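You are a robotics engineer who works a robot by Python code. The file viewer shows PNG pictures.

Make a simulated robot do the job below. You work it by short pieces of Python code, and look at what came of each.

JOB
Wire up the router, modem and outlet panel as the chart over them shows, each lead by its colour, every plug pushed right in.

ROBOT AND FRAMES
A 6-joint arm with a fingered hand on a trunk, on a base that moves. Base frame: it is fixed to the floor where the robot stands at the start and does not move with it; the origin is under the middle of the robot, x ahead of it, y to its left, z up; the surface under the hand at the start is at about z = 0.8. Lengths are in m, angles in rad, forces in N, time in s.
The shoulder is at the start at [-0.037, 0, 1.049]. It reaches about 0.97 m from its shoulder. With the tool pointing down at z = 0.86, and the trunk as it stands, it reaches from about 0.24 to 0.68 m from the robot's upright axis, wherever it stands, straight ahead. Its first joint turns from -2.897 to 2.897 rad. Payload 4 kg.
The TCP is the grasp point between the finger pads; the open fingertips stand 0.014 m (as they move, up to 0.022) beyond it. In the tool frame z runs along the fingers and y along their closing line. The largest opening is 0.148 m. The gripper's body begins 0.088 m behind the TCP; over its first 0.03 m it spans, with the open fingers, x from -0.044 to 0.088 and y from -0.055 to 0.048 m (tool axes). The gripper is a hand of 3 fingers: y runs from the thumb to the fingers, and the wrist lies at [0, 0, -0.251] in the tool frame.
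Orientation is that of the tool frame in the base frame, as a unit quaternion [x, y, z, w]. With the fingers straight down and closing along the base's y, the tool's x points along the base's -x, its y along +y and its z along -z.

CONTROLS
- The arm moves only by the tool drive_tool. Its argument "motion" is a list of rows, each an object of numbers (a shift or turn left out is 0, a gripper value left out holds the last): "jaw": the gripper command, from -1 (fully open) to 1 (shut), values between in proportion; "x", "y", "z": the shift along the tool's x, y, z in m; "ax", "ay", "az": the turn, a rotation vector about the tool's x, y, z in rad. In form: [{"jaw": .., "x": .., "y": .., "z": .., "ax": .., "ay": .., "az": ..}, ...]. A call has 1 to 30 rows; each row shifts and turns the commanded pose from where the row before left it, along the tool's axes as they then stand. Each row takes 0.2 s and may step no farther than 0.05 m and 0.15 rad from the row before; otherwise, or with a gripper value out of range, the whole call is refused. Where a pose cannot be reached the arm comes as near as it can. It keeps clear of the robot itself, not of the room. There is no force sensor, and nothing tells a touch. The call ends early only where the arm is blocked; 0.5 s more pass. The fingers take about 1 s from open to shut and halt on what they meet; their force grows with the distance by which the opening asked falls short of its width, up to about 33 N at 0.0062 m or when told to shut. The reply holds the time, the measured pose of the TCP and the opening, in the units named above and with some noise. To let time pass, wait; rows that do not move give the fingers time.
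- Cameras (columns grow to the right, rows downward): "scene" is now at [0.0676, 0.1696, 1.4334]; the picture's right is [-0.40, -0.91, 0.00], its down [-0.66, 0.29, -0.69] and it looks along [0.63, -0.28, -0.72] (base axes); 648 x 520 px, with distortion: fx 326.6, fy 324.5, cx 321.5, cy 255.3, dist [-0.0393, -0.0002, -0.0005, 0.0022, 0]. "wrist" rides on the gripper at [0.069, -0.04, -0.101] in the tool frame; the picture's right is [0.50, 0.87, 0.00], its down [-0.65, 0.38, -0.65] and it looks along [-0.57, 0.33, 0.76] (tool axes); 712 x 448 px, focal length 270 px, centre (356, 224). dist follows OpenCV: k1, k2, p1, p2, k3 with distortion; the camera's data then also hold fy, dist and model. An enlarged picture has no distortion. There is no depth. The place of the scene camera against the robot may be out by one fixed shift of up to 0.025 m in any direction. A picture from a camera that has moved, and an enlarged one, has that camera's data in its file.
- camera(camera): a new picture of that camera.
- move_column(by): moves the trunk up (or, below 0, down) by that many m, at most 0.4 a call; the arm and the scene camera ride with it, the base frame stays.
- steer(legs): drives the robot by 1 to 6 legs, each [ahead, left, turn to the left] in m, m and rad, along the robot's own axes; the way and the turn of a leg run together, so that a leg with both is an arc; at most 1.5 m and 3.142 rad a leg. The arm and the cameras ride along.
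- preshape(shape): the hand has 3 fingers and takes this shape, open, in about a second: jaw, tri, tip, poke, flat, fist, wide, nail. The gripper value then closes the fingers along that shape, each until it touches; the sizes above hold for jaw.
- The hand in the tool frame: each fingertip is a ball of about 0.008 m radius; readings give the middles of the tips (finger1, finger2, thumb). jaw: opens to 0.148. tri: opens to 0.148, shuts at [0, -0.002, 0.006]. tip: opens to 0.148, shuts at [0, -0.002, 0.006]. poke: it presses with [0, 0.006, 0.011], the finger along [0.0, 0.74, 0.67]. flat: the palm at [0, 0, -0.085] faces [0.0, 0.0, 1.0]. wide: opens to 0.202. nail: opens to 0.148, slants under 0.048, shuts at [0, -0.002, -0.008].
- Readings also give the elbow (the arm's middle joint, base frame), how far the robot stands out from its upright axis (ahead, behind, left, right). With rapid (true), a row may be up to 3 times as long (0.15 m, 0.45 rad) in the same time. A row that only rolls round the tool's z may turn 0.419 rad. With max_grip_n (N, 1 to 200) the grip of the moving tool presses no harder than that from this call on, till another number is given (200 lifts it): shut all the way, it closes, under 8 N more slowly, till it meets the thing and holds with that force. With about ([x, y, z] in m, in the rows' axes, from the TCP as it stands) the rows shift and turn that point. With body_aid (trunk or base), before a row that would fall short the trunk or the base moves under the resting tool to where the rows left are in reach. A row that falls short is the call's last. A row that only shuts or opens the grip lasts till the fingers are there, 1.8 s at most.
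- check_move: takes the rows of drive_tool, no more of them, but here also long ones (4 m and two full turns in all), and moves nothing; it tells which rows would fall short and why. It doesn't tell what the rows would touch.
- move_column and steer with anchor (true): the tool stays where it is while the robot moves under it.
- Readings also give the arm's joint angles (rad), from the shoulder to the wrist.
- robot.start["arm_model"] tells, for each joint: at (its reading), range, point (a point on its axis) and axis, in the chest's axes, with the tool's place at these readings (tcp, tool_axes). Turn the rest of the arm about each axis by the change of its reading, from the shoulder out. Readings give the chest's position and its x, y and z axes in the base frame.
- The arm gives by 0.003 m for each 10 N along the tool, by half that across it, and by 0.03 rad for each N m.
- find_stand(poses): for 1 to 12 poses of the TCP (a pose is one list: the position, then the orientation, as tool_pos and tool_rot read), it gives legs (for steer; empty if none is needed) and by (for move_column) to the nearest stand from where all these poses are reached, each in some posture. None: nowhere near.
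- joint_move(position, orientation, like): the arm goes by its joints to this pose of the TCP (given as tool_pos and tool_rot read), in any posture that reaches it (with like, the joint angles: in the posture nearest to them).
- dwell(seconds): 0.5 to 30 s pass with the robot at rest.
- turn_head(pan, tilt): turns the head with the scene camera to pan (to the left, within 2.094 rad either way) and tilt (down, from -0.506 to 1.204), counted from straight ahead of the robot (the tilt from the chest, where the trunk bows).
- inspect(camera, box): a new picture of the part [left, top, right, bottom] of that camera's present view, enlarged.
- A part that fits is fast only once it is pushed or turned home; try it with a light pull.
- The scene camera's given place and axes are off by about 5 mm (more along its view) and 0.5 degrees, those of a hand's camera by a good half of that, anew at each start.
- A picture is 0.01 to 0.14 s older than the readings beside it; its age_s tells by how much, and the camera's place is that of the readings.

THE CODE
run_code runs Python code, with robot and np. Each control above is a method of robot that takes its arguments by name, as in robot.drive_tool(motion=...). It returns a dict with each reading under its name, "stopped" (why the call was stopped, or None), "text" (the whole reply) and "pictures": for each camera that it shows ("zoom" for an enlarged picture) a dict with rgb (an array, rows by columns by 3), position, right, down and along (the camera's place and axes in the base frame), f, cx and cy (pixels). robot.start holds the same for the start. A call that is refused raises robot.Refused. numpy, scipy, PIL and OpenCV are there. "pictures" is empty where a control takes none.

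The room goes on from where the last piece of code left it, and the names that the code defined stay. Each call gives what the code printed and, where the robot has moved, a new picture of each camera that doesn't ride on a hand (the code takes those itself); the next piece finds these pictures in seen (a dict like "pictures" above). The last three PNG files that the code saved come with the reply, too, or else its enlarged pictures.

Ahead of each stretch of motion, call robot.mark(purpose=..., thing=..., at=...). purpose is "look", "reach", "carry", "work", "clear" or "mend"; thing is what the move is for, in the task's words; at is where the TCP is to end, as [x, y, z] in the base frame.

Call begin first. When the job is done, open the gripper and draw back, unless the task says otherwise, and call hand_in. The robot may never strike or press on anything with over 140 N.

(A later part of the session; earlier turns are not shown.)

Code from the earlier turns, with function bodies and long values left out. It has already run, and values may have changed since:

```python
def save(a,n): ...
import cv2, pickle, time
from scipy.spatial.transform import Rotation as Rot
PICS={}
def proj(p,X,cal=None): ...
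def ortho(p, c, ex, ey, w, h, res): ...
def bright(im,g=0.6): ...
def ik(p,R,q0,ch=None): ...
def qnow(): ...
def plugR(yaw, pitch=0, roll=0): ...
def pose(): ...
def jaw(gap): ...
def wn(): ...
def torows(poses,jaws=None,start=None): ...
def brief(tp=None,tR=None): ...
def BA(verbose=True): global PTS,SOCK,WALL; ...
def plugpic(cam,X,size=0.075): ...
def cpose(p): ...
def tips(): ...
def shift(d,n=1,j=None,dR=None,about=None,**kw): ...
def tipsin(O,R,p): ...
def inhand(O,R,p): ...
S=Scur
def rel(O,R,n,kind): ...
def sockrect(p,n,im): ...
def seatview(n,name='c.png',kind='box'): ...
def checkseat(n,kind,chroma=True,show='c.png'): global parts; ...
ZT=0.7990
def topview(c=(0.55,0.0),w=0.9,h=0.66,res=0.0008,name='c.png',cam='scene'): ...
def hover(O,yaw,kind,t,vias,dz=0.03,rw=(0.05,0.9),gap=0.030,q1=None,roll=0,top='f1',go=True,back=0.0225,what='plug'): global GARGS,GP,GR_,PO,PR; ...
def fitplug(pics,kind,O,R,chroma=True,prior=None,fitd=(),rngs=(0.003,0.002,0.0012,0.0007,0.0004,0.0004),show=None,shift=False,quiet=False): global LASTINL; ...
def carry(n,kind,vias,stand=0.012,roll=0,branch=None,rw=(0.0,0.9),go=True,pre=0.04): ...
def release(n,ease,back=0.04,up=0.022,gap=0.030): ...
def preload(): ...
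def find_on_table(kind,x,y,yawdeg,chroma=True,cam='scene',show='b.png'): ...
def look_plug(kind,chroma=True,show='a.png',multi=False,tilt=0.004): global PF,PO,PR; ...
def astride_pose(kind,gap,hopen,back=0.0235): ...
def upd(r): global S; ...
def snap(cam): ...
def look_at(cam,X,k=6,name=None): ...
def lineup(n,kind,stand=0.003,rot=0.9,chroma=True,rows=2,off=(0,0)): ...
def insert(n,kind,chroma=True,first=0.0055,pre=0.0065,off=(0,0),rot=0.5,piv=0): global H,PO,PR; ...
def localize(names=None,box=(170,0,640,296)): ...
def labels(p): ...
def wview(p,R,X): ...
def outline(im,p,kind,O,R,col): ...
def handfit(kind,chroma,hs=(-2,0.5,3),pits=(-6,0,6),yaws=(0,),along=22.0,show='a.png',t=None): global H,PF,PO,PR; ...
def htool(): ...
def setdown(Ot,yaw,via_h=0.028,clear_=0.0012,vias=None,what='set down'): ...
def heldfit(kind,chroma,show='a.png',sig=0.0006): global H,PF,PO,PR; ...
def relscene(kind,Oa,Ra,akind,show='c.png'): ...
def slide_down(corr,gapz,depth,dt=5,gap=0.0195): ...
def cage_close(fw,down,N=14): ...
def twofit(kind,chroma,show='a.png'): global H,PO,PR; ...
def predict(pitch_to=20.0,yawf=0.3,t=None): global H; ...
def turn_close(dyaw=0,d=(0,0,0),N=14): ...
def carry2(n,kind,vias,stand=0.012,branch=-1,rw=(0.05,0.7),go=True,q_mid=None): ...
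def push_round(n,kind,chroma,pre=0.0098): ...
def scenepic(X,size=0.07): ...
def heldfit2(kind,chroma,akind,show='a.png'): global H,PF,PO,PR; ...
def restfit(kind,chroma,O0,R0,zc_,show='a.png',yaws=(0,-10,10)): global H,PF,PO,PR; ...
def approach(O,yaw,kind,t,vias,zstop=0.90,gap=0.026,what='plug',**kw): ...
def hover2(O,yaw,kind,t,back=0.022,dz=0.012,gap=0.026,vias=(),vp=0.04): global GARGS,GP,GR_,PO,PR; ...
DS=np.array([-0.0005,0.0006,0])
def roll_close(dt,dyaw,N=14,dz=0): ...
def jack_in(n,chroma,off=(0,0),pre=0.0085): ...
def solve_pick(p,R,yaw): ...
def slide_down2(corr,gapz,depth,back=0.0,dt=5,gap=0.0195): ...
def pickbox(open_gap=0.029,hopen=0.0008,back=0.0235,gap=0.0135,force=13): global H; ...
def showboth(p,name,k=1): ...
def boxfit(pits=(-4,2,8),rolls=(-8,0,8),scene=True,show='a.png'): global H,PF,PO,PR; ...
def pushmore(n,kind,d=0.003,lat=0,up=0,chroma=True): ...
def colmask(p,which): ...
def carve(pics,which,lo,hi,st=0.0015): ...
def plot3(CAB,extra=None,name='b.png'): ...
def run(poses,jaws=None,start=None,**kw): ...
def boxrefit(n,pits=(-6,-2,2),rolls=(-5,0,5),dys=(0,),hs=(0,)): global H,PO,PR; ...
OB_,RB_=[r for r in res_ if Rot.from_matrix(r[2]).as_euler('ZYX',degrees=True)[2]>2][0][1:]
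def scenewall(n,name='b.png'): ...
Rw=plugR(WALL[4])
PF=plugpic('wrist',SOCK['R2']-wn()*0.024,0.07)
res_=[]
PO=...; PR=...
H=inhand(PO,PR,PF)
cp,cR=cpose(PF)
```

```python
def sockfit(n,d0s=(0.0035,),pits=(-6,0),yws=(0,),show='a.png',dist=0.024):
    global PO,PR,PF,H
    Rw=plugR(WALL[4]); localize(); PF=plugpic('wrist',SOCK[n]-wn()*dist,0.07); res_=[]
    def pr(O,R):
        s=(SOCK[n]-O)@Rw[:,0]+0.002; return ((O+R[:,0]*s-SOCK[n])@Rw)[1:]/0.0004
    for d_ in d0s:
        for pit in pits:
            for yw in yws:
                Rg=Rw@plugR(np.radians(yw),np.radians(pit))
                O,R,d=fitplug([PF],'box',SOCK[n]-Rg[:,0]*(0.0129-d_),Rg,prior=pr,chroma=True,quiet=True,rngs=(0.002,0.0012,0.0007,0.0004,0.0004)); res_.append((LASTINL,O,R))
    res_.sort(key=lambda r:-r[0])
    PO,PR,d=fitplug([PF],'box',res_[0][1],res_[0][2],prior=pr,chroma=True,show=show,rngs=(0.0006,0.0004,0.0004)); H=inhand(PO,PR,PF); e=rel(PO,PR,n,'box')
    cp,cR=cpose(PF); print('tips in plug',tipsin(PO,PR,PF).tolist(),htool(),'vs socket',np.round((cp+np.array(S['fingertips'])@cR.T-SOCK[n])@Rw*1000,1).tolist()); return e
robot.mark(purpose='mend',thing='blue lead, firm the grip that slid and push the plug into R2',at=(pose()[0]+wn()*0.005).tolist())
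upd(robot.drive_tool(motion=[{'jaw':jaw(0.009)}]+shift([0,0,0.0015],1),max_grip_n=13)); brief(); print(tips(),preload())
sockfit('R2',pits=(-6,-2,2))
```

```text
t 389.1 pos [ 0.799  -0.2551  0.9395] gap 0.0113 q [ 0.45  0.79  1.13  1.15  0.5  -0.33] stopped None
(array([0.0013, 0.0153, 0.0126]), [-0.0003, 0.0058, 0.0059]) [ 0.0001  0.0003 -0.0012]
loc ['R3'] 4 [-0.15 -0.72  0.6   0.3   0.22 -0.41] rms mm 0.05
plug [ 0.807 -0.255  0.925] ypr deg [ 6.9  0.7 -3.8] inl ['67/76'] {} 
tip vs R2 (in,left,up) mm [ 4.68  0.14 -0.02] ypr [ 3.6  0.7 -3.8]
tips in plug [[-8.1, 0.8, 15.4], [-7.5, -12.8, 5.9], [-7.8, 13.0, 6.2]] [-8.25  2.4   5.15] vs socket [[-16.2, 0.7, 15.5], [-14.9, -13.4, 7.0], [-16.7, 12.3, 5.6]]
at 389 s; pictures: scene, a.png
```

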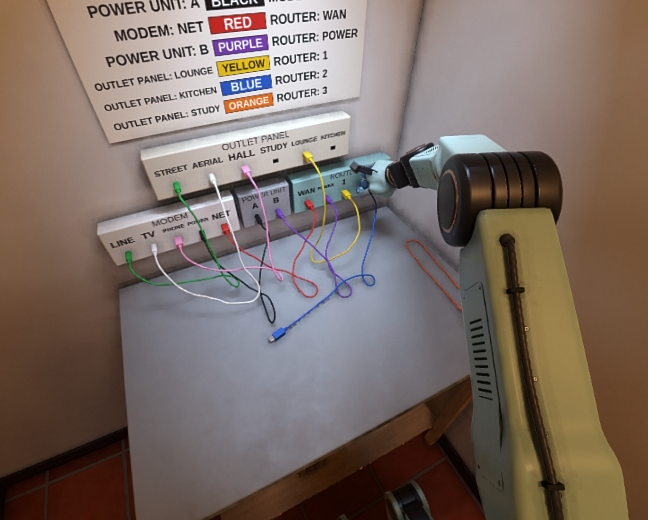

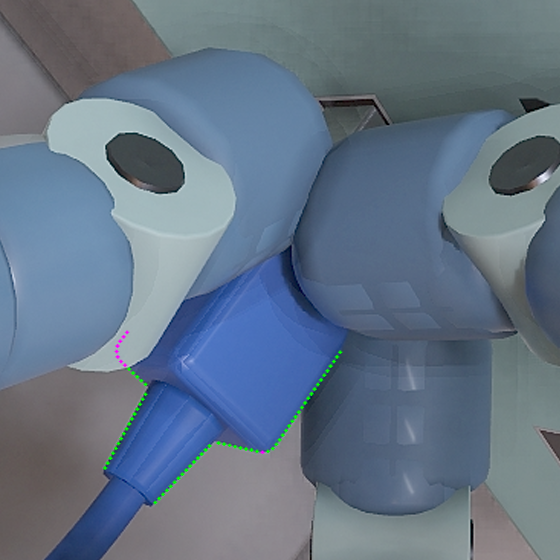

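```python
upd(robot.drive_tool(motion=shift(plugR(WALL[4])@[0.008,0.001,0.0],2))); brief(); print(tips(),preload())
sockfit('R2',d0s=(0.006,0.009,0.0115),pits=(-3,1),dist=0.02)
```

```text
t 389.8 pos [ 0.8029 -0.2553  0.9399] gap 0.0113 q [ 0.44  0.81  1.1   1.11  0.51 -0.29] stopped None
(array([-0.0003,  0.0161,  0.0131]), [-0.0002, 0.0062, 0.0068]) [ 0.0039  0.0019 -0.0019]
loc ['R3'] 4 [ 0.43 -0.15  1.04  0.08 -0.06  0.22] rms mm 0.06
plug [ 0.8101 -0.2546  0.9253] ypr deg [ 5.9  2.7 -2.8] inl ['66/80'] {} 
tip vs R2 (in,left,up) mm [ 7.76  0.13 -0.18] ypr [ 2.6  2.7 -2.8]
tips in plug [[-8.3, 1.5, 14.5], [-7.1, -12.8, 5.0], [-6.1, 13.7, 6.2]] [-7.34  2.2   5.51] vs socket [[-12.9, 1.5, 15.2], [-11.3, -13.3, 6.4], [-11.6, 13.2, 6.2]]
at 390 s; pictures: scene, a.png
```

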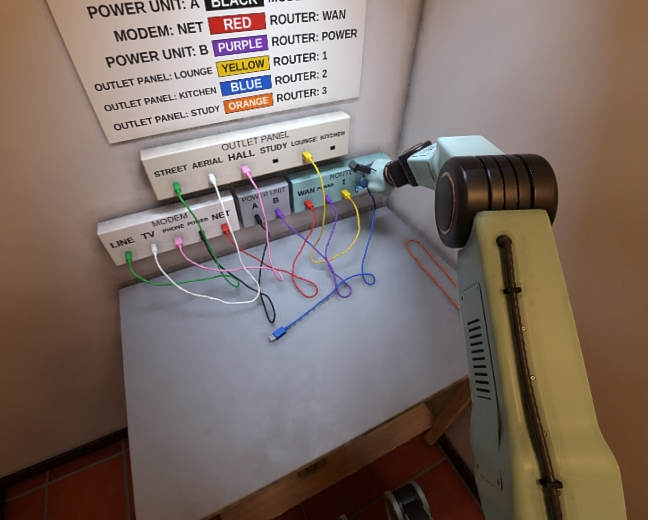

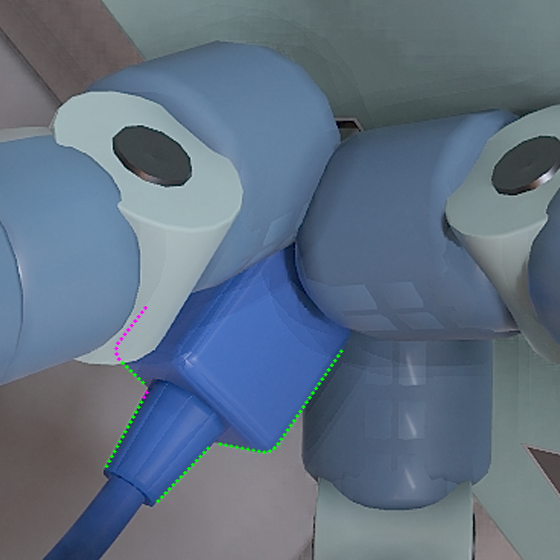

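```python
p,R=pose(); Rw=plugR(WALL[4]); ds=[(-0.003,0,0),(-0.0045,-0.0005,0),(-0.0135,-0.0012,-0.0025),(-0.021,-0.0015,-0.0052)]
upd(robot.drive_tool(motion=torows([(p+Rw@d,R) for d in ds],[jaw(0.026),None,None,None]))); brief(); print(tips(),preload())
sockfit('R2',d0s=(0.004,0.006,0.008),pits=(-8,-3,1),dist=0.02)
```

```text
t 391.1 pos [ 0.7846 -0.256   0.9338] gap 0.0265 q [ 0.46  0.77  1.2   1.24  0.49 -0.44] stopped None
(array([0.0195, 0.0219, 0.0211]), [0.0059, 0.0062, 0.006]) [ 0.0011  0.0001 -0.0008]
loc ['R3'] 3 [ 0.61 -0.33  1.31  0.09 -0.07 -0.03] rms mm 0.04
plug [ 0.8098 -0.2541  0.9248] ypr deg [ 3.7  0.8 -1.1] inl ['126/139'] {} 
tip vs R2 (in,left,up) mm [ 7.6   0.15 -0.28] ypr [ 0.3  0.8 -1.1]
tips in plug [[-7.7, 0.7, 20.7], [-26.2, -17.5, -4.0], [-26.7, 19.6, -2.4]] [-24.11   1.25  -0.09] vs socket [[-12.7, 1.2, 20.6], [-31.4, -17.7, -3.4], [-32.1, 19.5, -2.5]]
at 391 s; pictures: scene, a.png
```

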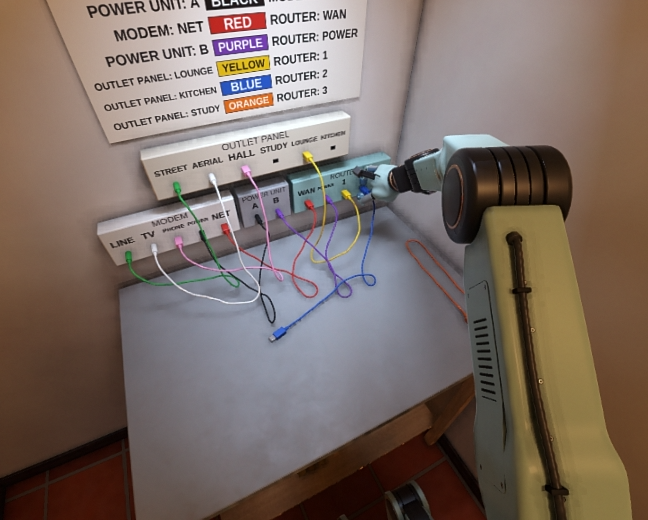

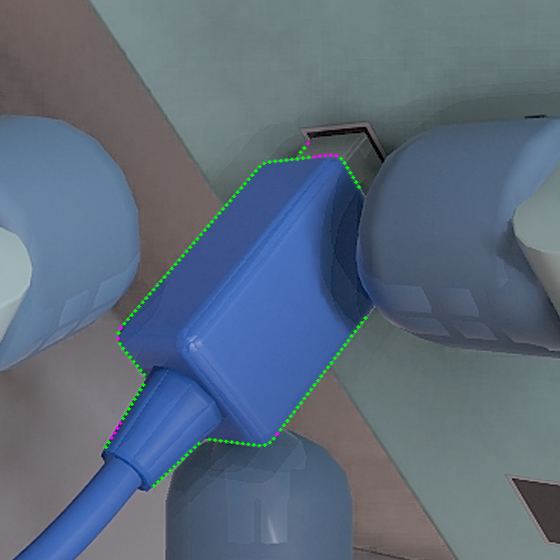

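```python
robot.mark(purpose='work',thing='blue lead, plug into R2',at=(pose()[0]+wn()*0.008).tolist())
rows=shift(plugR(WALL[4])@[0.0005,-0.001,0.0018],1)+[{'jaw':jaw(0.009)}]+shift(wn()*0.012,3)
upd(robot.drive_tool(motion=rows,max_grip_n=14)); brief(); print(tips(),preload())
sockfit('R2',d0s=(0.009,0.0115,0.013),pits=(-2,1),dist=0.016); seatview('R2','c.png','box');
```

```text
t 393.1 pos [ 0.7943 -0.2565  0.9361] gap 0.0176 q [ 0.45  0.79  1.14  1.17  0.5  -0.35] stopped None
(array([0.0053, 0.0145, 0.015 ]), [0.0007, 0.0051, 0.0053]) [ 0.0032  0.0005 -0.0013]
loc ['R3'] 4 [-1.36  0.25  1.64  0.43  0.29 -0.29] rms mm 0.10
plug [ 0.8145 -0.2542  0.9248] ypr deg [ 5.8  2.2 -1.3] inl ['48/72'] {} 
tip vs R2 (in,left,up) mm [12.26  0.26 -0.59] ypr [ 2.4  2.2 -1.3]
tips in plug [[-16.6, 0.4, 15.2], [-21.0, -12.2, 2.0], [-20.3, 13.3, 2.8]] [-19.73   0.25   2.3 ] vs socket [[-16.6, -0.2, 15.7], [-21.0, -13.3, 3.0], [-21.4, 12.2, 3.1]]
at 393 s; pictures: scene, a.png, c.png
```

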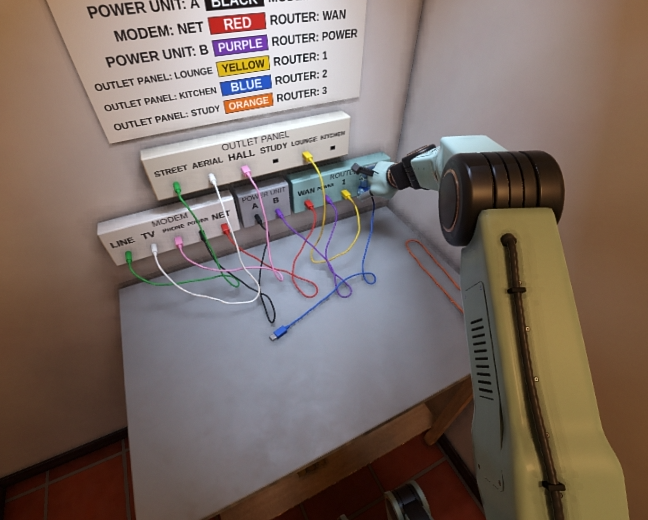

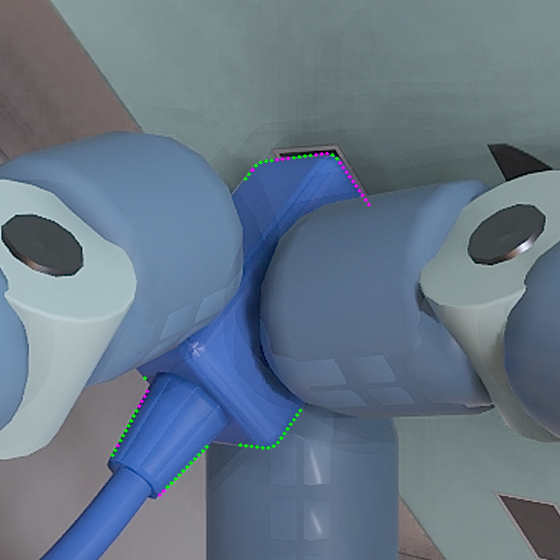

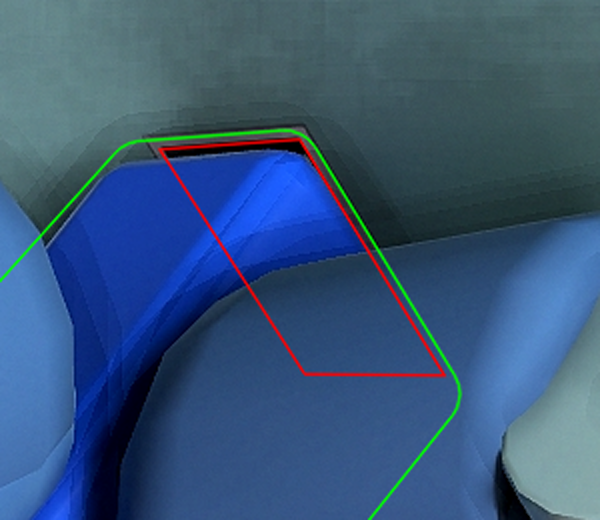

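```python
pushmore('R2','box',0.0042,0.0011,-0.0007); sockfit('R2',d0s=(0.0115,0.013),pits=(-1,1),dist=0.016);
```

```text
(array([0.0045, 0.015 , 0.0166]), [0.0003, 0.0056, 0.0051]) preload [ 0.0044  0.0018 -0.0024]
loc ['R3'] 4 [ 0.3  -0.22 -0.21  0.08 -0.    0.38] rms mm 0.06
front face mm [ 0.33  0.11 -0.04] ypr [ 0.4  0.6 -1.3] score 44
loc ['R3'] 4 [ 0.33 -0.23 -0.23  0.14  0.02  0.37] rms mm 0.06
plug [ 0.8156 -0.2537  0.9248] ypr deg [ 4.2  0.1 -2.2] inl ['42/55'] {} 
tip vs R2 (in,left,up) mm [13.34  0.33 -0.11] ypr [ 0.8  0.1 -2.2]
tips in plug [[-15.9, -1.1, 15.2], [-20.5, -12.1, 0.6], [-20.3, 14.2, 3.1]] [-18.75  -0.24   2.76] vs socket [[-15.5, -0.6, 15.2], [-19.9, -12.2, 1.0], [-20.1, 14.2, 2.4]]
at 394 s; pictures: scene, c.png, b.png, a.png
```

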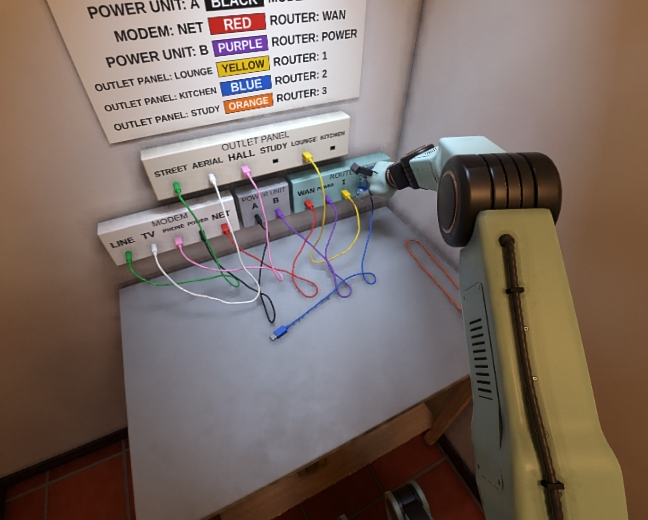

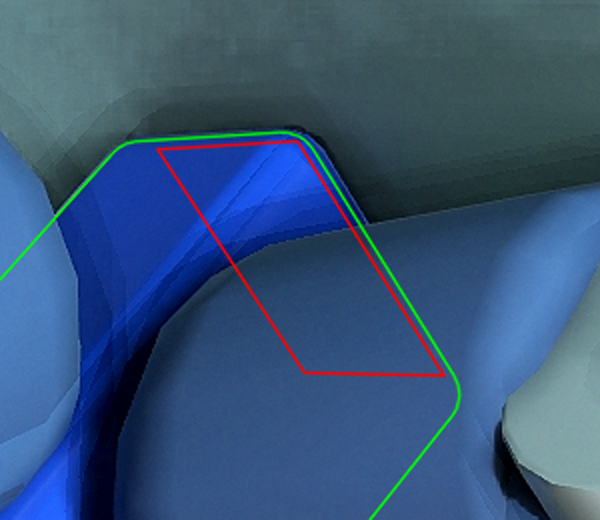

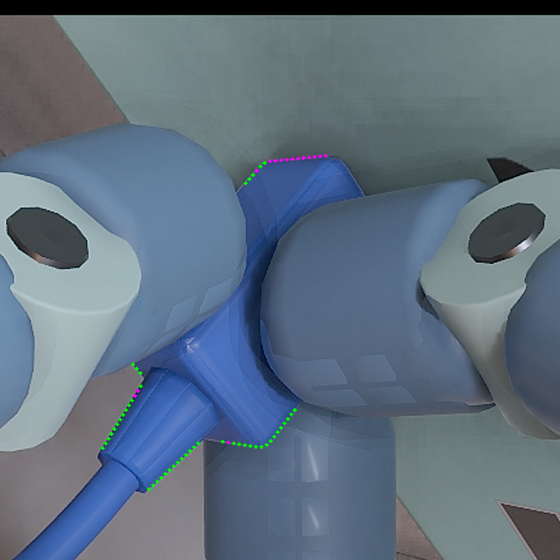

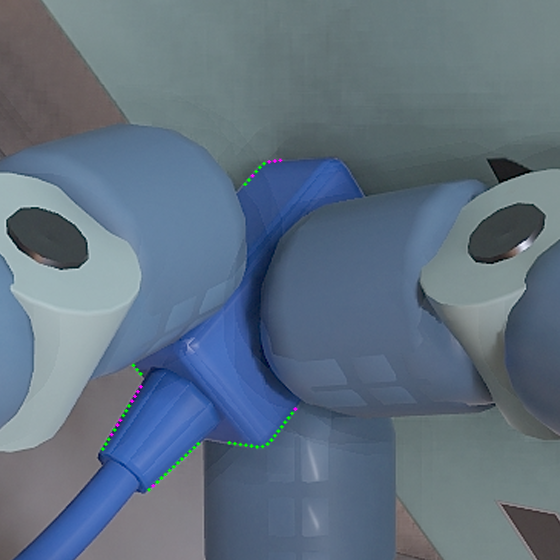

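```python
release('R2',0.0063,gap=0.025); checkseat('R2','box',True); seatview('R2','a.png','box'); topview((0.56,-0.06),0.7,0.55,0.0006,name='b.png')
```

```text
t 395.8 pos [ 0.7548 -0.2569  0.9566] gap 0.0243 q [ 0.48  0.66  1.33  1.3   0.51 -0.51] stopped None
(array([0.0143, 0.0197, 0.0194]), [0.004, 0.006, 0.0048])
loc [] 4 [-0.63  0.22  0.58  0.09  0.07 -0.04] rms mm 0.04
plug [ 0.8151 -0.2537  0.925 ] ypr deg [ 3.2 -0.1  0.7] inl ['145/156'] {} 
SEAT R2 front face (in,left,up) mm [-0.    0.22  0.17]
at 396 s; pictures: scene, c.png, a.png, b.png
```

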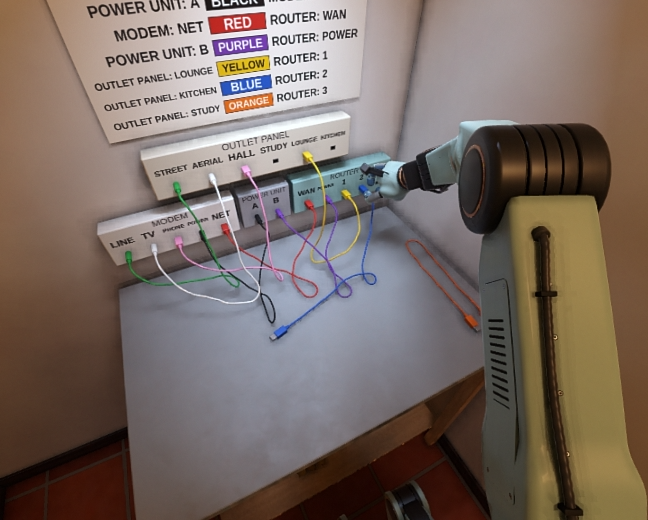

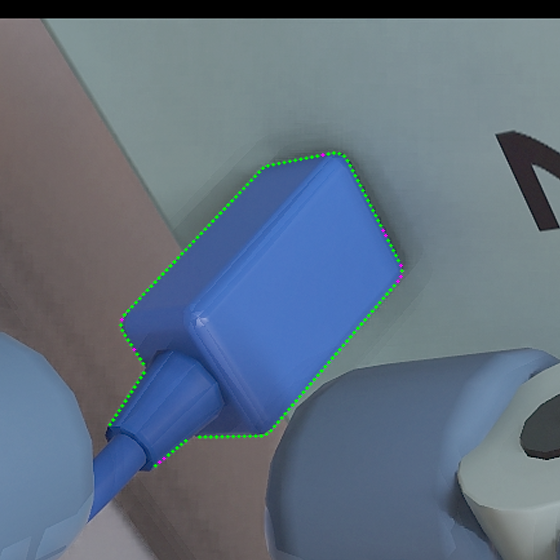

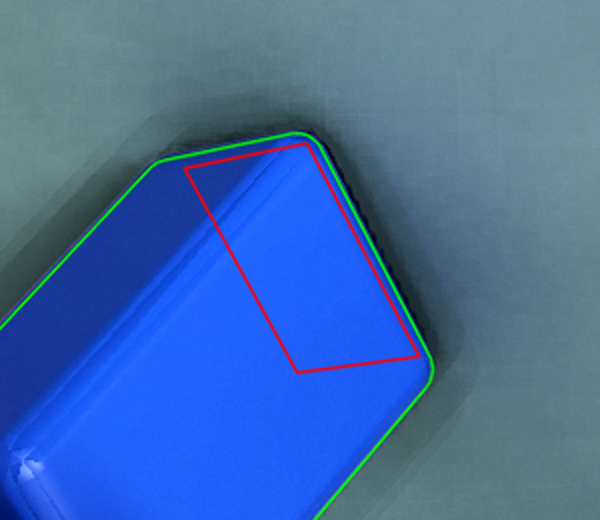

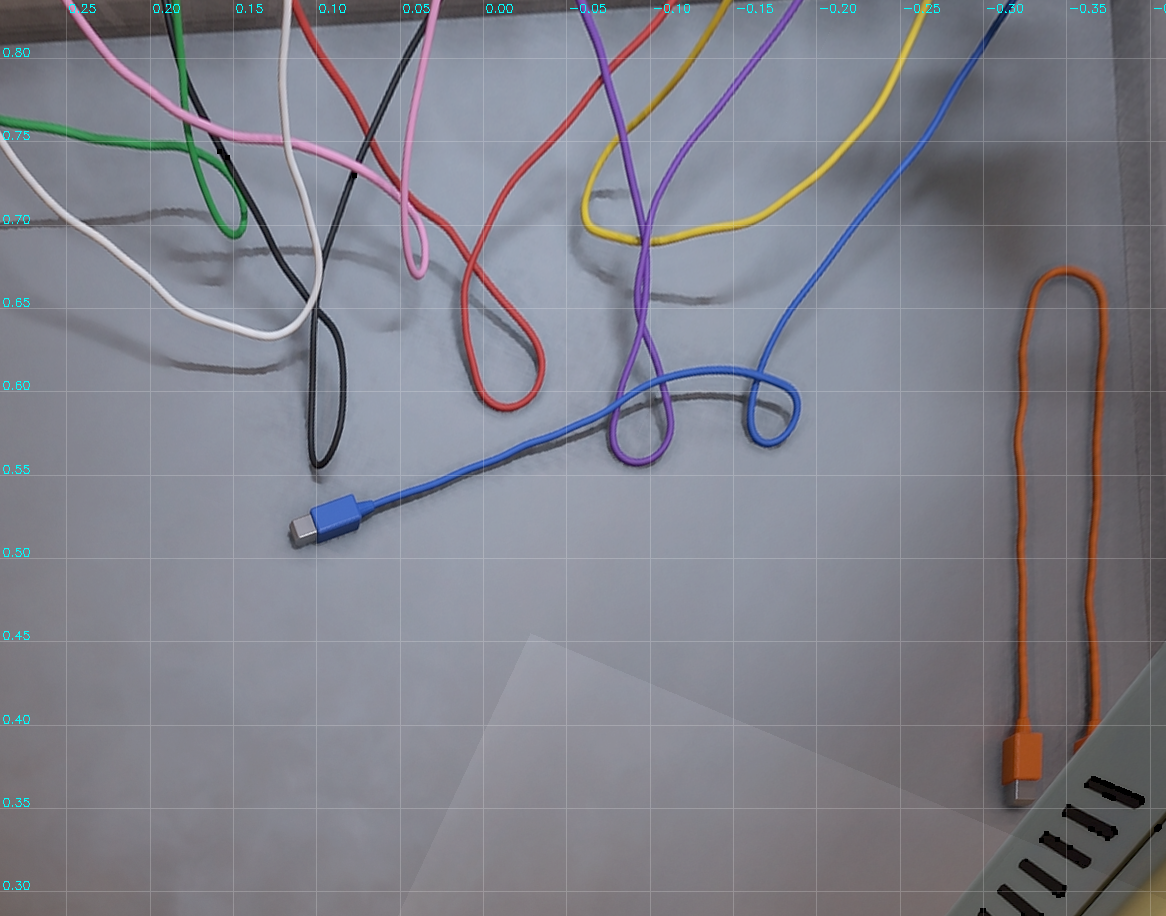

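```python
BR=1
OB2,yB2=find_on_table('box',0.518,0.101,107,True,show='c.png'); OB2=OB2+DS; print(OB2,np.degrees(yB2))
vi=[[0.68,-0.245,0.975],[0.585,-0.10,0.975],[0.535,0.04,0.91]]
ps=hover(OB2,yB2,'box',52,vi,dz=0.012,gap=0.029,back=0.023,rw=(0.08,0.9),what='second plug',go=False); q=qnow()
for a,b in ps[::2]:
    q,_=ik(a,b,q); print(np.round(a,3),np.round(b[:,2],2),'cam',np.round(a+b@[0.078,-0.045,-0.113],2),'wr',np.round(a-b[:,2]*0.251,2),np.round(q[3:],2))
```

```text
plug [0.5176 0.1023 0.8052] ypr deg [109.7  -0.    0. ] inl ['120/161'] {} 
[0.5171 0.1029 0.8052] 109.67710986825587
rows 18 maxdq 0.11 ikerr 0.0000 limit 0.64 q_end [ 0.18  0.8   1.48  0.8   1.36 -1.51] {'table': (0.012, 'tip', 17), 'wall': (0.093, 'tip', 0), 'right': (0.069, 'wrist', 0), 'low': (0.048, 'tip', 0), 'up': (0.083, 'kn', 0)}
[ 0.74  -0.256  0.961] [ 0.76  0.07 -0.64] cam [ 0.68 -0.18  1.07] wr [ 0.55 -0.27  1.12] [ 1.3   0.51 -0.52]
[ 0.671 -0.241  0.975] [ 0.71  0.12 -0.69] cam [ 0.61 -0.17  1.09] wr [ 0.49 -0.27  1.15] [ 1.26  0.59 -0.61]
[ 0.626 -0.186  0.975] [ 0.63  0.26 -0.73] cam [ 0.55 -0.13  1.09] wr [ 0.47 -0.25  1.16] [ 1.17  0.73 -0.77]
[ 0.598 -0.128  0.975] [ 0.53  0.4  -0.74] cam [ 0.51 -0.09  1.09] wr [ 0.46 -0.23  1.16] [ 1.1   0.85 -0.91]
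[ 0.576 -0.08   0.973] [ 0.41  0.52 -0.75] cam [ 0.48 -0.07  1.08] wr [ 0.47 -0.21  1.16] [ 1.03  0.97 -1.06]
[ 0.559 -0.034  0.956] [ 0.26  0.62 -0.74] cam [ 0.46 -0.05  1.07] wr [ 0.49 -0.19  1.14] [ 0.96  1.09 -1.19]
[0.543 0.011 0.93 ] [ 0.08  0.7  -0.71] cam [ 0.46 -0.03  1.04] wr [ 0.52 -0.16  1.11] [ 0.9   1.2  -1.32]
[0.531 0.056 0.899] [-0.12  0.74 -0.67] cam [ 0.46 -0.01  1.  ] wr [ 0.56 -0.13  1.07] [ 0.83  1.31 -1.44]
[0.525 0.082 0.846] [-0.25  0.74 -0.62] cam [ 0.47 -0.    0.95] wr [ 0.59 -0.1   1.  ] [ 0.8   1.36 -1.51]
at 396 s; pictures: c.png
```

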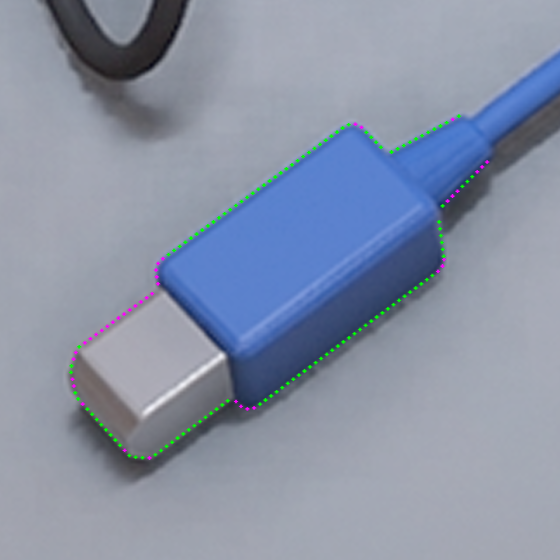

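```python
ps=hover(OB2,yB2,'box',52,vi,dz=0.012,gap=0.029,back=0.023,rw=(0.08,0.9),what='second plug')
look_plug('box',True,multi=True); print(PO,np.degrees(np.arctan2(PR[1,0],PR[0,0])),tips(),preload()); save(bright(snap('wrist')['rgb']),'b.png')
```

```text
rows 18 maxdq 0.11 ikerr 0.0000 limit 0.64 q_end [ 0.18  0.8   1.48  0.8   1.36 -1.51] {'table': (0.012, 'tip', 17), 'wall': (0.093, 'tip', 0), 'right': (0.069, 'wrist', 0), 'low': (0.048, 'tip', 0), 'up': (0.083, 'kn', 0)}
t 399.8 pos [0.5269 0.082  0.8293] gap 0.0288 q [ 0.18  0.81  1.45  0.8   1.37 -1.5 ] stopped None | err mm [ 2.4 -0.1 -1.8] rot [-0.0045  0.0052  0.005 ]
reading-cam base [-0.2  0.   0.4] tool [ 0.4  0.  -0.2] rot [-0.5  1.4  2.3]
plug [0.5167 0.1026 0.8054] ypr deg [109.9  -0.    0. ] inl ['130/173'] {} 
[[-4.3, -3.2, 37.2], [-25.0, -21.7, 11.5], [-24.6, 16.2, 10.7]]
[0.5167 0.1026 0.8054] 109.86733266627726 (array([0.0222, 0.0217, 0.022 ]), [0.0061, 0.0057, 0.0066]) [-0.0017 -0.0005  0.0001]
at 400 s; pictures: scene, a.png, b.png
```

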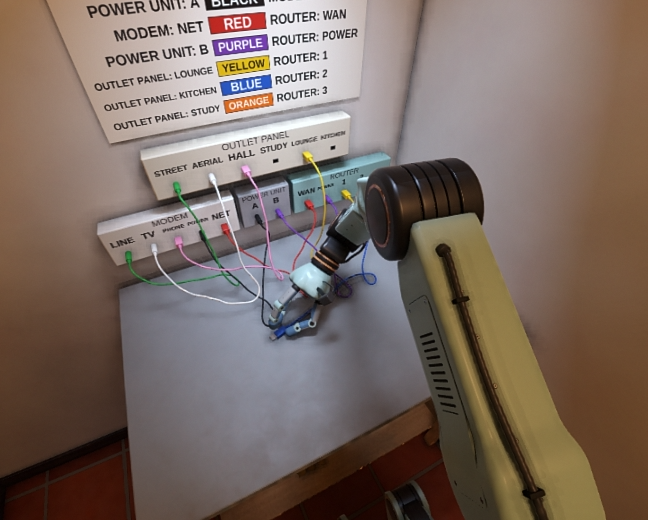

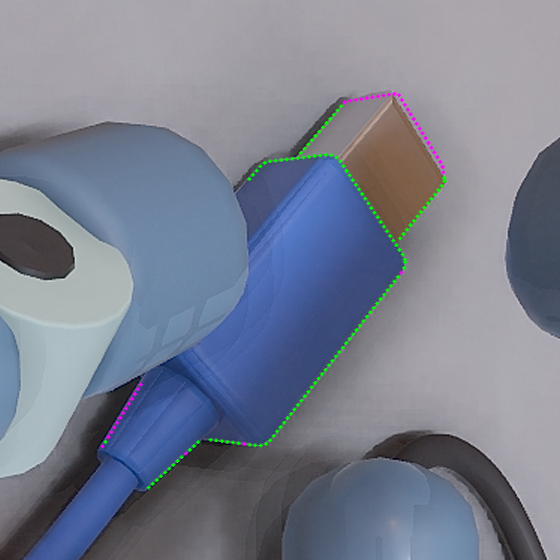

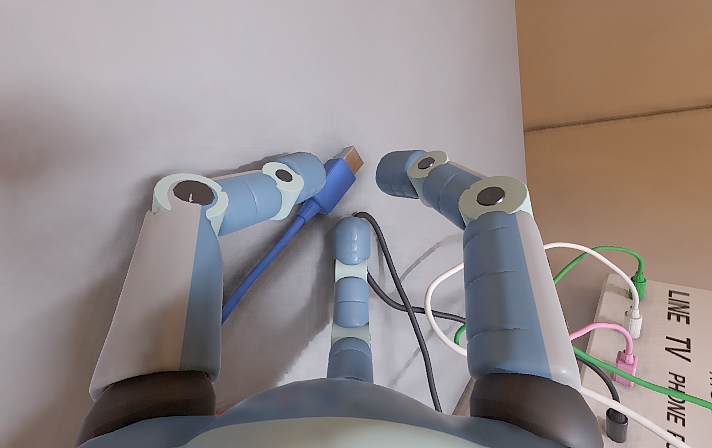

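```python
zs=scenepic(np.array([0.54,0.095,ZT+0.008]),0.06); im=bright(zs['rgb']).copy(); outline(im,zs,'box',PO,PR,(0,255,0)); c=proj(zs,np.array([0.54,0.09,ZT+0.01])).astype(int); save(cv2.resize(im[c[1]-120:c[1]+100,c[0]-120:c[0]+120],None,fx=3.5,fy=3.5,interpolation=cv2.INTER_CUBIC),'a.png')
zw=look_at('wrist',np.array([0.555,0.095,ZT+0.008]),3); save(bright(zw['rgb']),'b.png')
def darkmask(p): 
    a=p['rgb'].astype(int); return (a.max(2)<np.percentile(a.max(2),50)*0.5)&((a.max(2)-a.min(2))<14)
G=np.stack(np.meshgrid(np.arange(0.525,0.60,0.0007),np.arange(0.07,0.125,0.0007),np.arange(0.7995,0.83,0.0007),indexing='ij'),-1).reshape(-1,3)
zs0=PICS[max(k for k in PICS)] if False else zs
for p_ in (zs,zw):
    m=darkmask(p_); U=np.round(proj(p_,G)).astype(int); ok=(U[:,0]>=0)&(U[:,1]>=0)&(U[:,0]<m.shape[1])&(U[:,1]<m.shape[0]); G=G[ok][m[U[ok,1],U[ok,0]]]
L_=(G-PO)@PR*1000
for lat in range(-12,-60,-4):
    s_=L_[(L_[:,1]<lat)&(L_[:,1]>=lat-4)]
    if len(s_): print(lat,len(s_),np.round(np.percentile(s_[:,0],[2,50,98]),1),np.round(np.percentile(s_[:,2],[2,50,98]),1))
```

```text
-12 1142 [-31.8 -26.4 -20.2] [-5.9  1.1 20.8]
-16 1383 [-34.3 -25.8 -16.7] [-5.9 -1.7 23.5]
-20 684 [-43.  -34.3 -11.8] [-5.9  1.8 21.6]
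-24 952 [-44.4 -39.7  -7.4] [-5.2  1.1 21.4]
-28 817 [-45.6  -9.1  -4.4] [-5.9 -1.  19.8]
-32 555 [-21.3  -6.   -1.9] [-5.9 -1.  22. ]
-36 342 [-38.7  -3.5  -0.3] [-5.9 -3.1 22.1]
-40 238 [-39.9  -2.1   0.4] [-5.9 -3.8 21.6]
-44 250 [-40.7  -2.    0.7] [-5.9 -3.8 24.2]
-48 306 [-52.   -3.    0.2] [-5.9 -3.1 23.5]
-52 311 [-40.6  -4.2  -1. ] [-5.9 -3.1 24.2]
-56 555 [-40.3  -7.6  -2.8] [-5.9  1.1 24.2]
at 400 s; pictures: a.png, b.png
```

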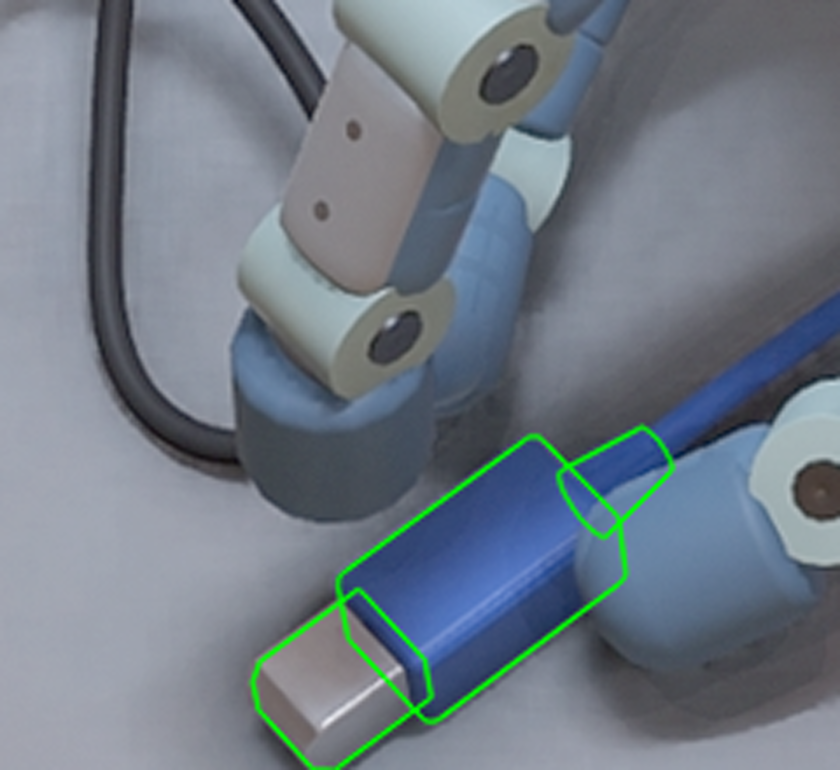

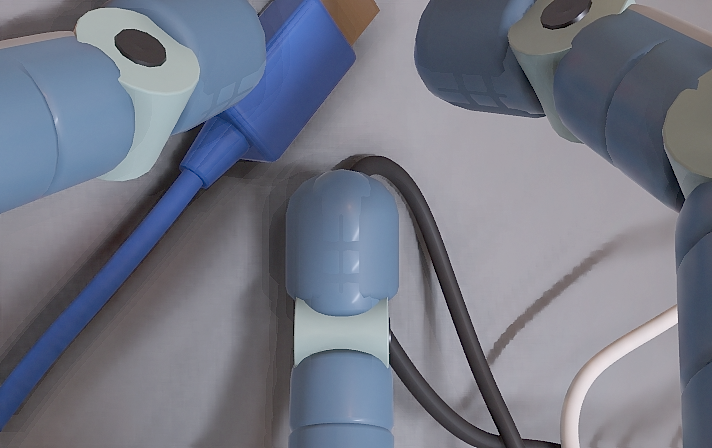

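```python
def plugtop(p,z=0.0022,w=0.1,res=0.00014):
    c=PO-PR[:,0]*0.02-PR[:,1]*0.012; c[2]=ZT+z; im=bright(ortho(p,c,-PR[:,1],-PR[:,0],w,w,res)); n=im.shape[0]; ov=im.copy()
    for v in range(-80,41,10):
        x=int(round(n/2-(v*0.001+0.012)/res)); y=int(round(n/2-(v*0.001+0.02)/res))
        if 0<=x<n: cv2.line(ov,(x,0),(x,n),(255,255,255),1); [cv2.putText(q,str(v),(x+2,12),0,0.45,(0,255,255),1) for q in (im,ov)]
        if 0<=y<n: cv2.line(ov,(0,y),(n,y),(255,255,255),1); [cv2.putText(q,str(v),(2,y-2),0,0.45,(0,255,255),1) for q in (im,ov)]
    return cv2.addWeighted(im,0.7,ov,0.3,0)
save(np.hstack([plugtop(look_at('wrist',np.array([0.54,0.085,ZT]),2.5)),plugtop(zs)]),'a.png')
```

```text
at 400 s; pictures: a.png
```

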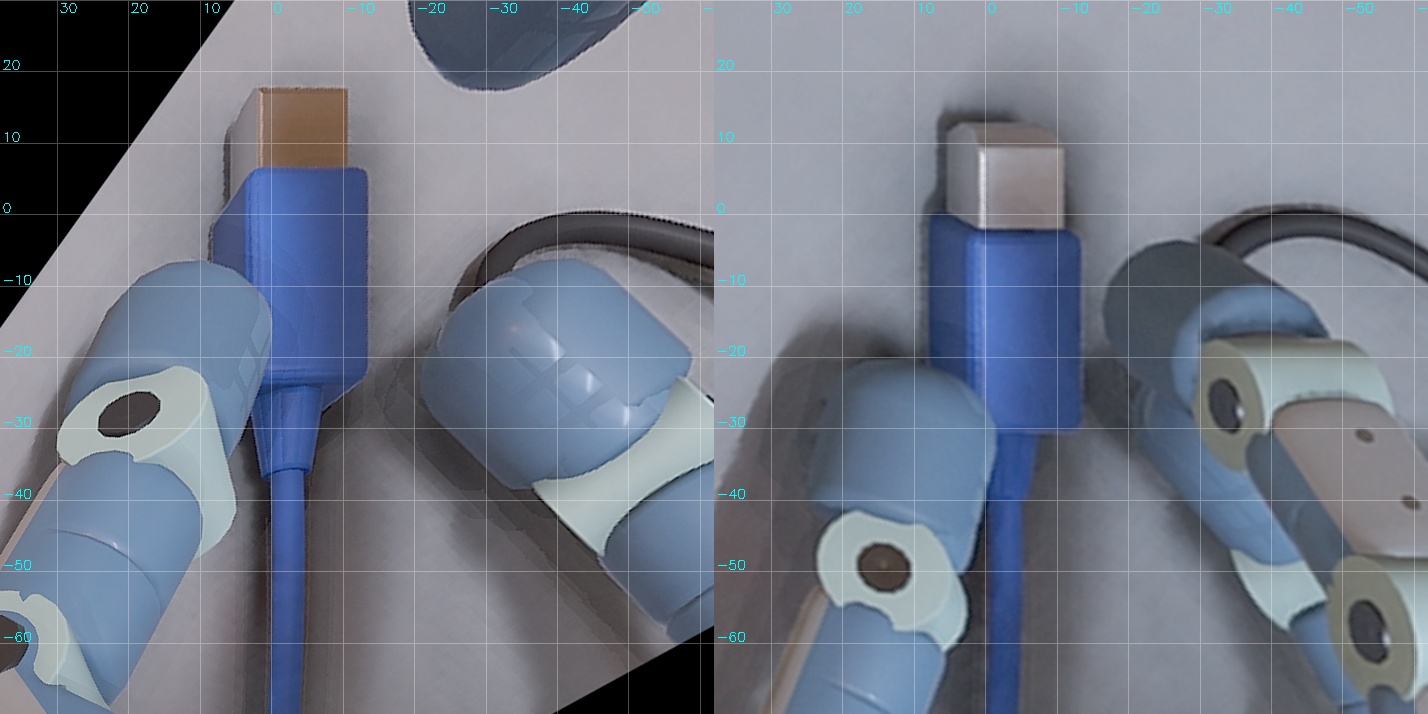

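```python
def pickbox(open_gap=0.029,hopen=0.0006,back=0.0232,gap=0.010,force=13,lat=0.0):
    global H
    p1,R1=astride_pose('box',open_gap,hopen,back); p1=p1+PR[:,1]*lat
    rows=torows([(p1+[0,0,0.006],R1),(p1,R1)],start=cpose(PF))+[{},{'jaw':jaw(gap)},{}]
    upd(robot.drive_tool(motion=rows,max_grip_n=force)); brief(p1,R1); print(tips(),preload())
    handfit('box',True,hs=(0,3,6),pits=(-6,0,7),along=22.5); print(PO,np.round(Rot.from_matrix(PR).as_euler('ZYX',degrees=True),1),htool())
pickbox(lat=0.0008); save(bright(snap('wrist')['rgb']),'b.png')
```

```text
t 401.6 pos [0.5224 0.0815 0.8183] gap 0.0166 q [ 0.18  0.83  1.46  0.8   1.36 -1.52] stopped None | err mm [-1.  -0.   0.1] rot [ 0.004   0.001  -0.0024]
(array([0.008 , 0.0148, 0.016 ]), [0.0038, 0.0053, 0.0045]) [ 0.0006 -0.0015  0.0002]
plug [0.5141 0.1022 0.8076] ypr deg [110.3   4.   -7.1] inl ['81/119'] {} 
tips in plug [[-15.0, -1.6, 13.9], [-21.5, -14.0, 0.0], [-22.9, 13.8, 2.4]] in-hand ypr [ 0.5  4.3 -7.1]
[0.5141 0.1022 0.8076] [110.3   4.   -7.1] [-21.47  -0.17   0.33]
at 402 s; pictures: scene, a.png, b.png
```

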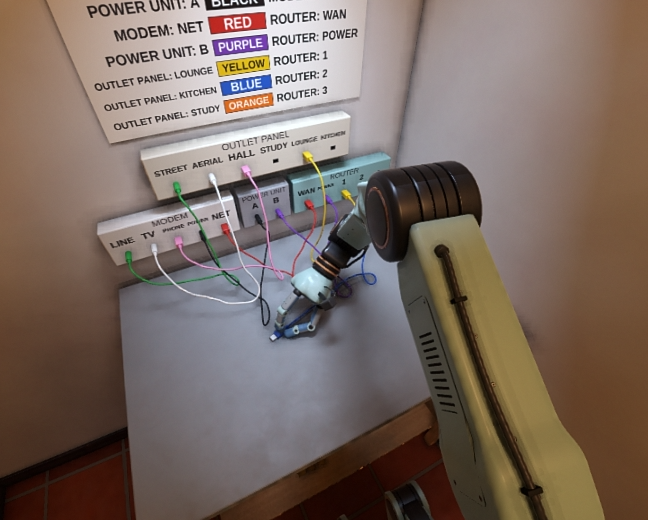

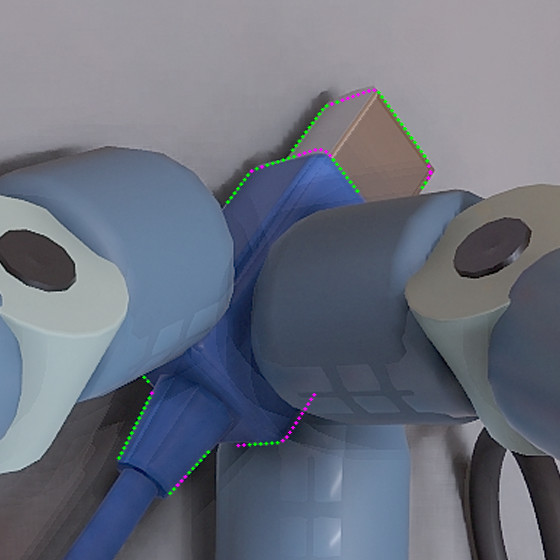

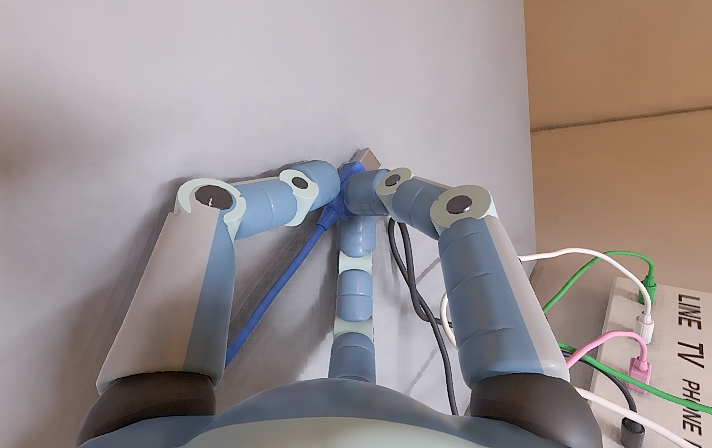

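```python
H=(H[0],H[1]@plugR(0,np.radians(-1.5),np.radians(5)))
p,R=pose(); vi=[p+[-0.004,-0.004,0.045],[0.53,0.0,0.96],[0.59,-0.11,1.05],[0.69,-0.165,1.088]]
ps=carry('KITCHEN','box',vi,stand=0.012,branch=1,rw=(0.08,0.88),pre=0.04)
localize(); handfit('box',True,hs=(1,4),pits=(-8,-2,4,10),along=22.5); boxrefit('KITCHEN',pits=(np.degrees(np.arcsin(-PR[2,0]))+np.array([-3,0,3])),rolls=(-5,0,5)); save(bright(snap('wrist')['rgb']),'b.png'); print(preload(),S['finger_gap'])
```

```text
rows 19 maxdq 0.11 ikerr 0.0000 limit 0.66 q_end [ 0.34  0.42  1.43  1.14  0.41 -0.2 ] {'table': (0.017, 'tip', 0), 'wall': (0.07, 'tip', 18), 'right': (0.163, 'wrist', 18), 'low': (0.076, 'tip', 18), 'up': (0.025, 'tip', 18)}
t 406.0 pos [ 0.7608 -0.1628  1.0764] gap 0.017 q [ 0.34  0.42  1.44  1.12  0.4  -0.19] stopped None | err mm [-2.   1.1  1.8] rot [-0.0068 -0.0006 -0.0045]
reading-cam base [ 0.4 -0.3  0.2] tool [0.2 0.5 0.1] rot [-0.5 -1.2 -0.1]
(array([0.0037, 0.0167, 0.016 ]), [0.0002, 0.0047, 0.0045])
loc ['KITCHEN'] 18 [ 0.89  0.6   0.51 -0.82  2.3   1.23] rms mm 0.06
plug [ 0.7838 -0.161   1.0644] ypr deg [ 1.8 -0.5  2.7] inl ['73/123'] {} 
tips in plug [[-20.2, 0.6, 15.2], [-23.3, -14.3, 3.2], [-23.4, 14.5, 3.4]] in-hand ypr [-0.6  2.1  1. ]
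67 tip vs KITCHEN (in,left,up) mm [-13.26   0.93  -0.01] ypr [-1.5 -0.6  2.8]
64 tip vs KITCHEN (in,left,up) mm [-13.26   0.92  -0.01] ypr [-1.5 -0.5  3. ]
64 tip vs KITCHEN (in,left,up) mm [-13.28   0.94   0.  ] ypr [-1.5 -0.6  2.8]
64 tip vs KITCHEN (in,left,up) mm [-13.26   0.92  -0.02] ypr [-1.5 -0.5  3. ]
plug [ 0.7837 -0.161   1.0645] ypr deg [ 1.8 -0.5  2.9] inl ['76/123'] {} 
[[-20.1, 0.6, 15.2], [-23.3, -14.3, 3.2], [-23.4, 14.4, 3.3]]
tip vs KITCHEN (in,left,up) mm [-13.27   0.93  -0.01] ypr [-1.5 -0.5  2.9]
[ 0.0016 -0.001   0.    ] 0.017
at 407 s; pictures: scene, a.png, b.png
```

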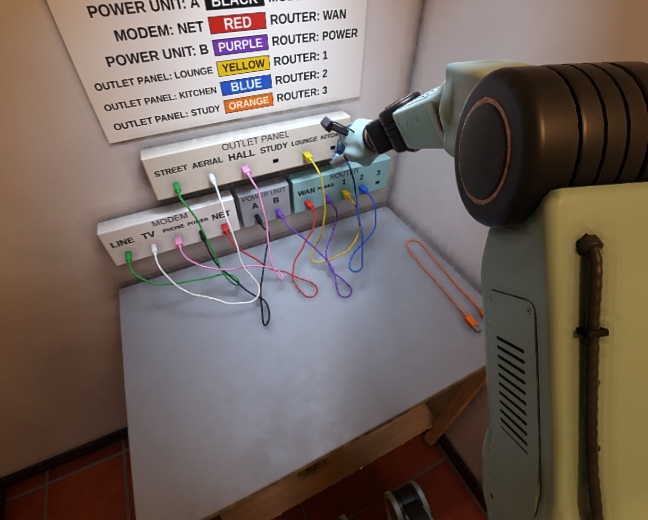

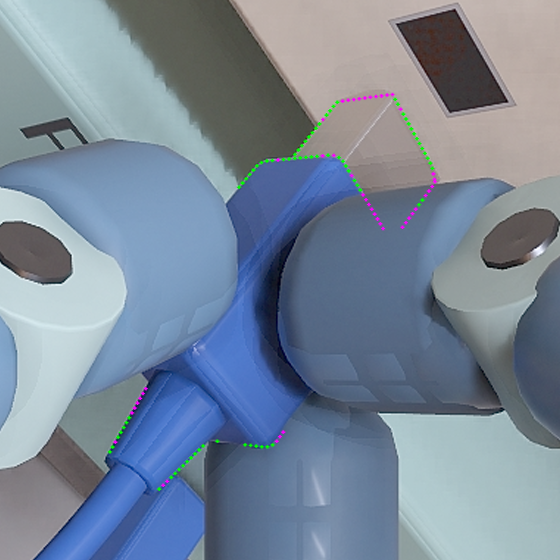

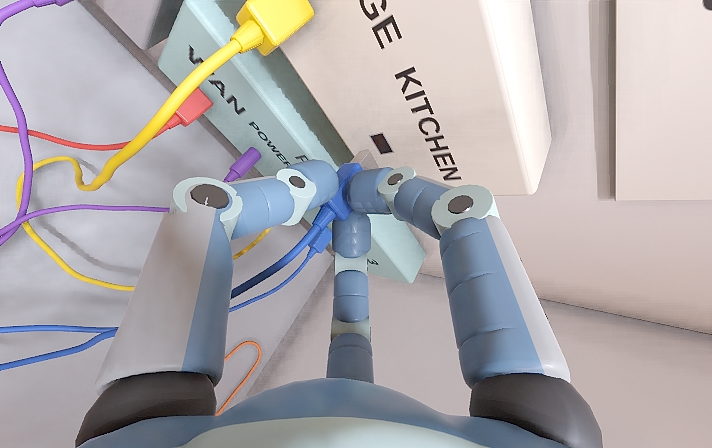

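```python
e=lineup('KITCHEN','box',stand=0.0035,rot=0.9); print(preload(),S['finger_gap']); scenewall('KITCHEN')
```

```text
t 407.7 pos [ 0.7719 -0.1641  1.0762] gap 0.0179 q [ 0.33  0.44  1.39  1.06  0.4  -0.18] stopped None | err mm [ 0.8 -1.6 -0.7] rot [ 0.0023 -0.0073  0.001 ]
(array([0.0066, 0.0167, 0.0166]), [0.0017, 0.0047, 0.0045])
loc [] 11 [-1.31 -0.97  0.88 -1.44  2.01  0.18] rms mm 0.07
plug [ 0.7932 -0.1623  1.065 ] ypr deg [ 3.2 -0.6 -0.7] inl ['80/122'] {} 
tip vs KITCHEN (in,left,up) mm [-3.9  -0.62  0.54] ypr [-0.1 -0.6 -0.7]
[[-16.9, 0.0, 16.4], [-23.0, -14.6, 2.7], [-23.4, 14.6, 3.0]]
[-0.0007 -0.0002  0.0001] 0.0179
at 408 s; pictures: scene, a.png, c.png, b.png
```

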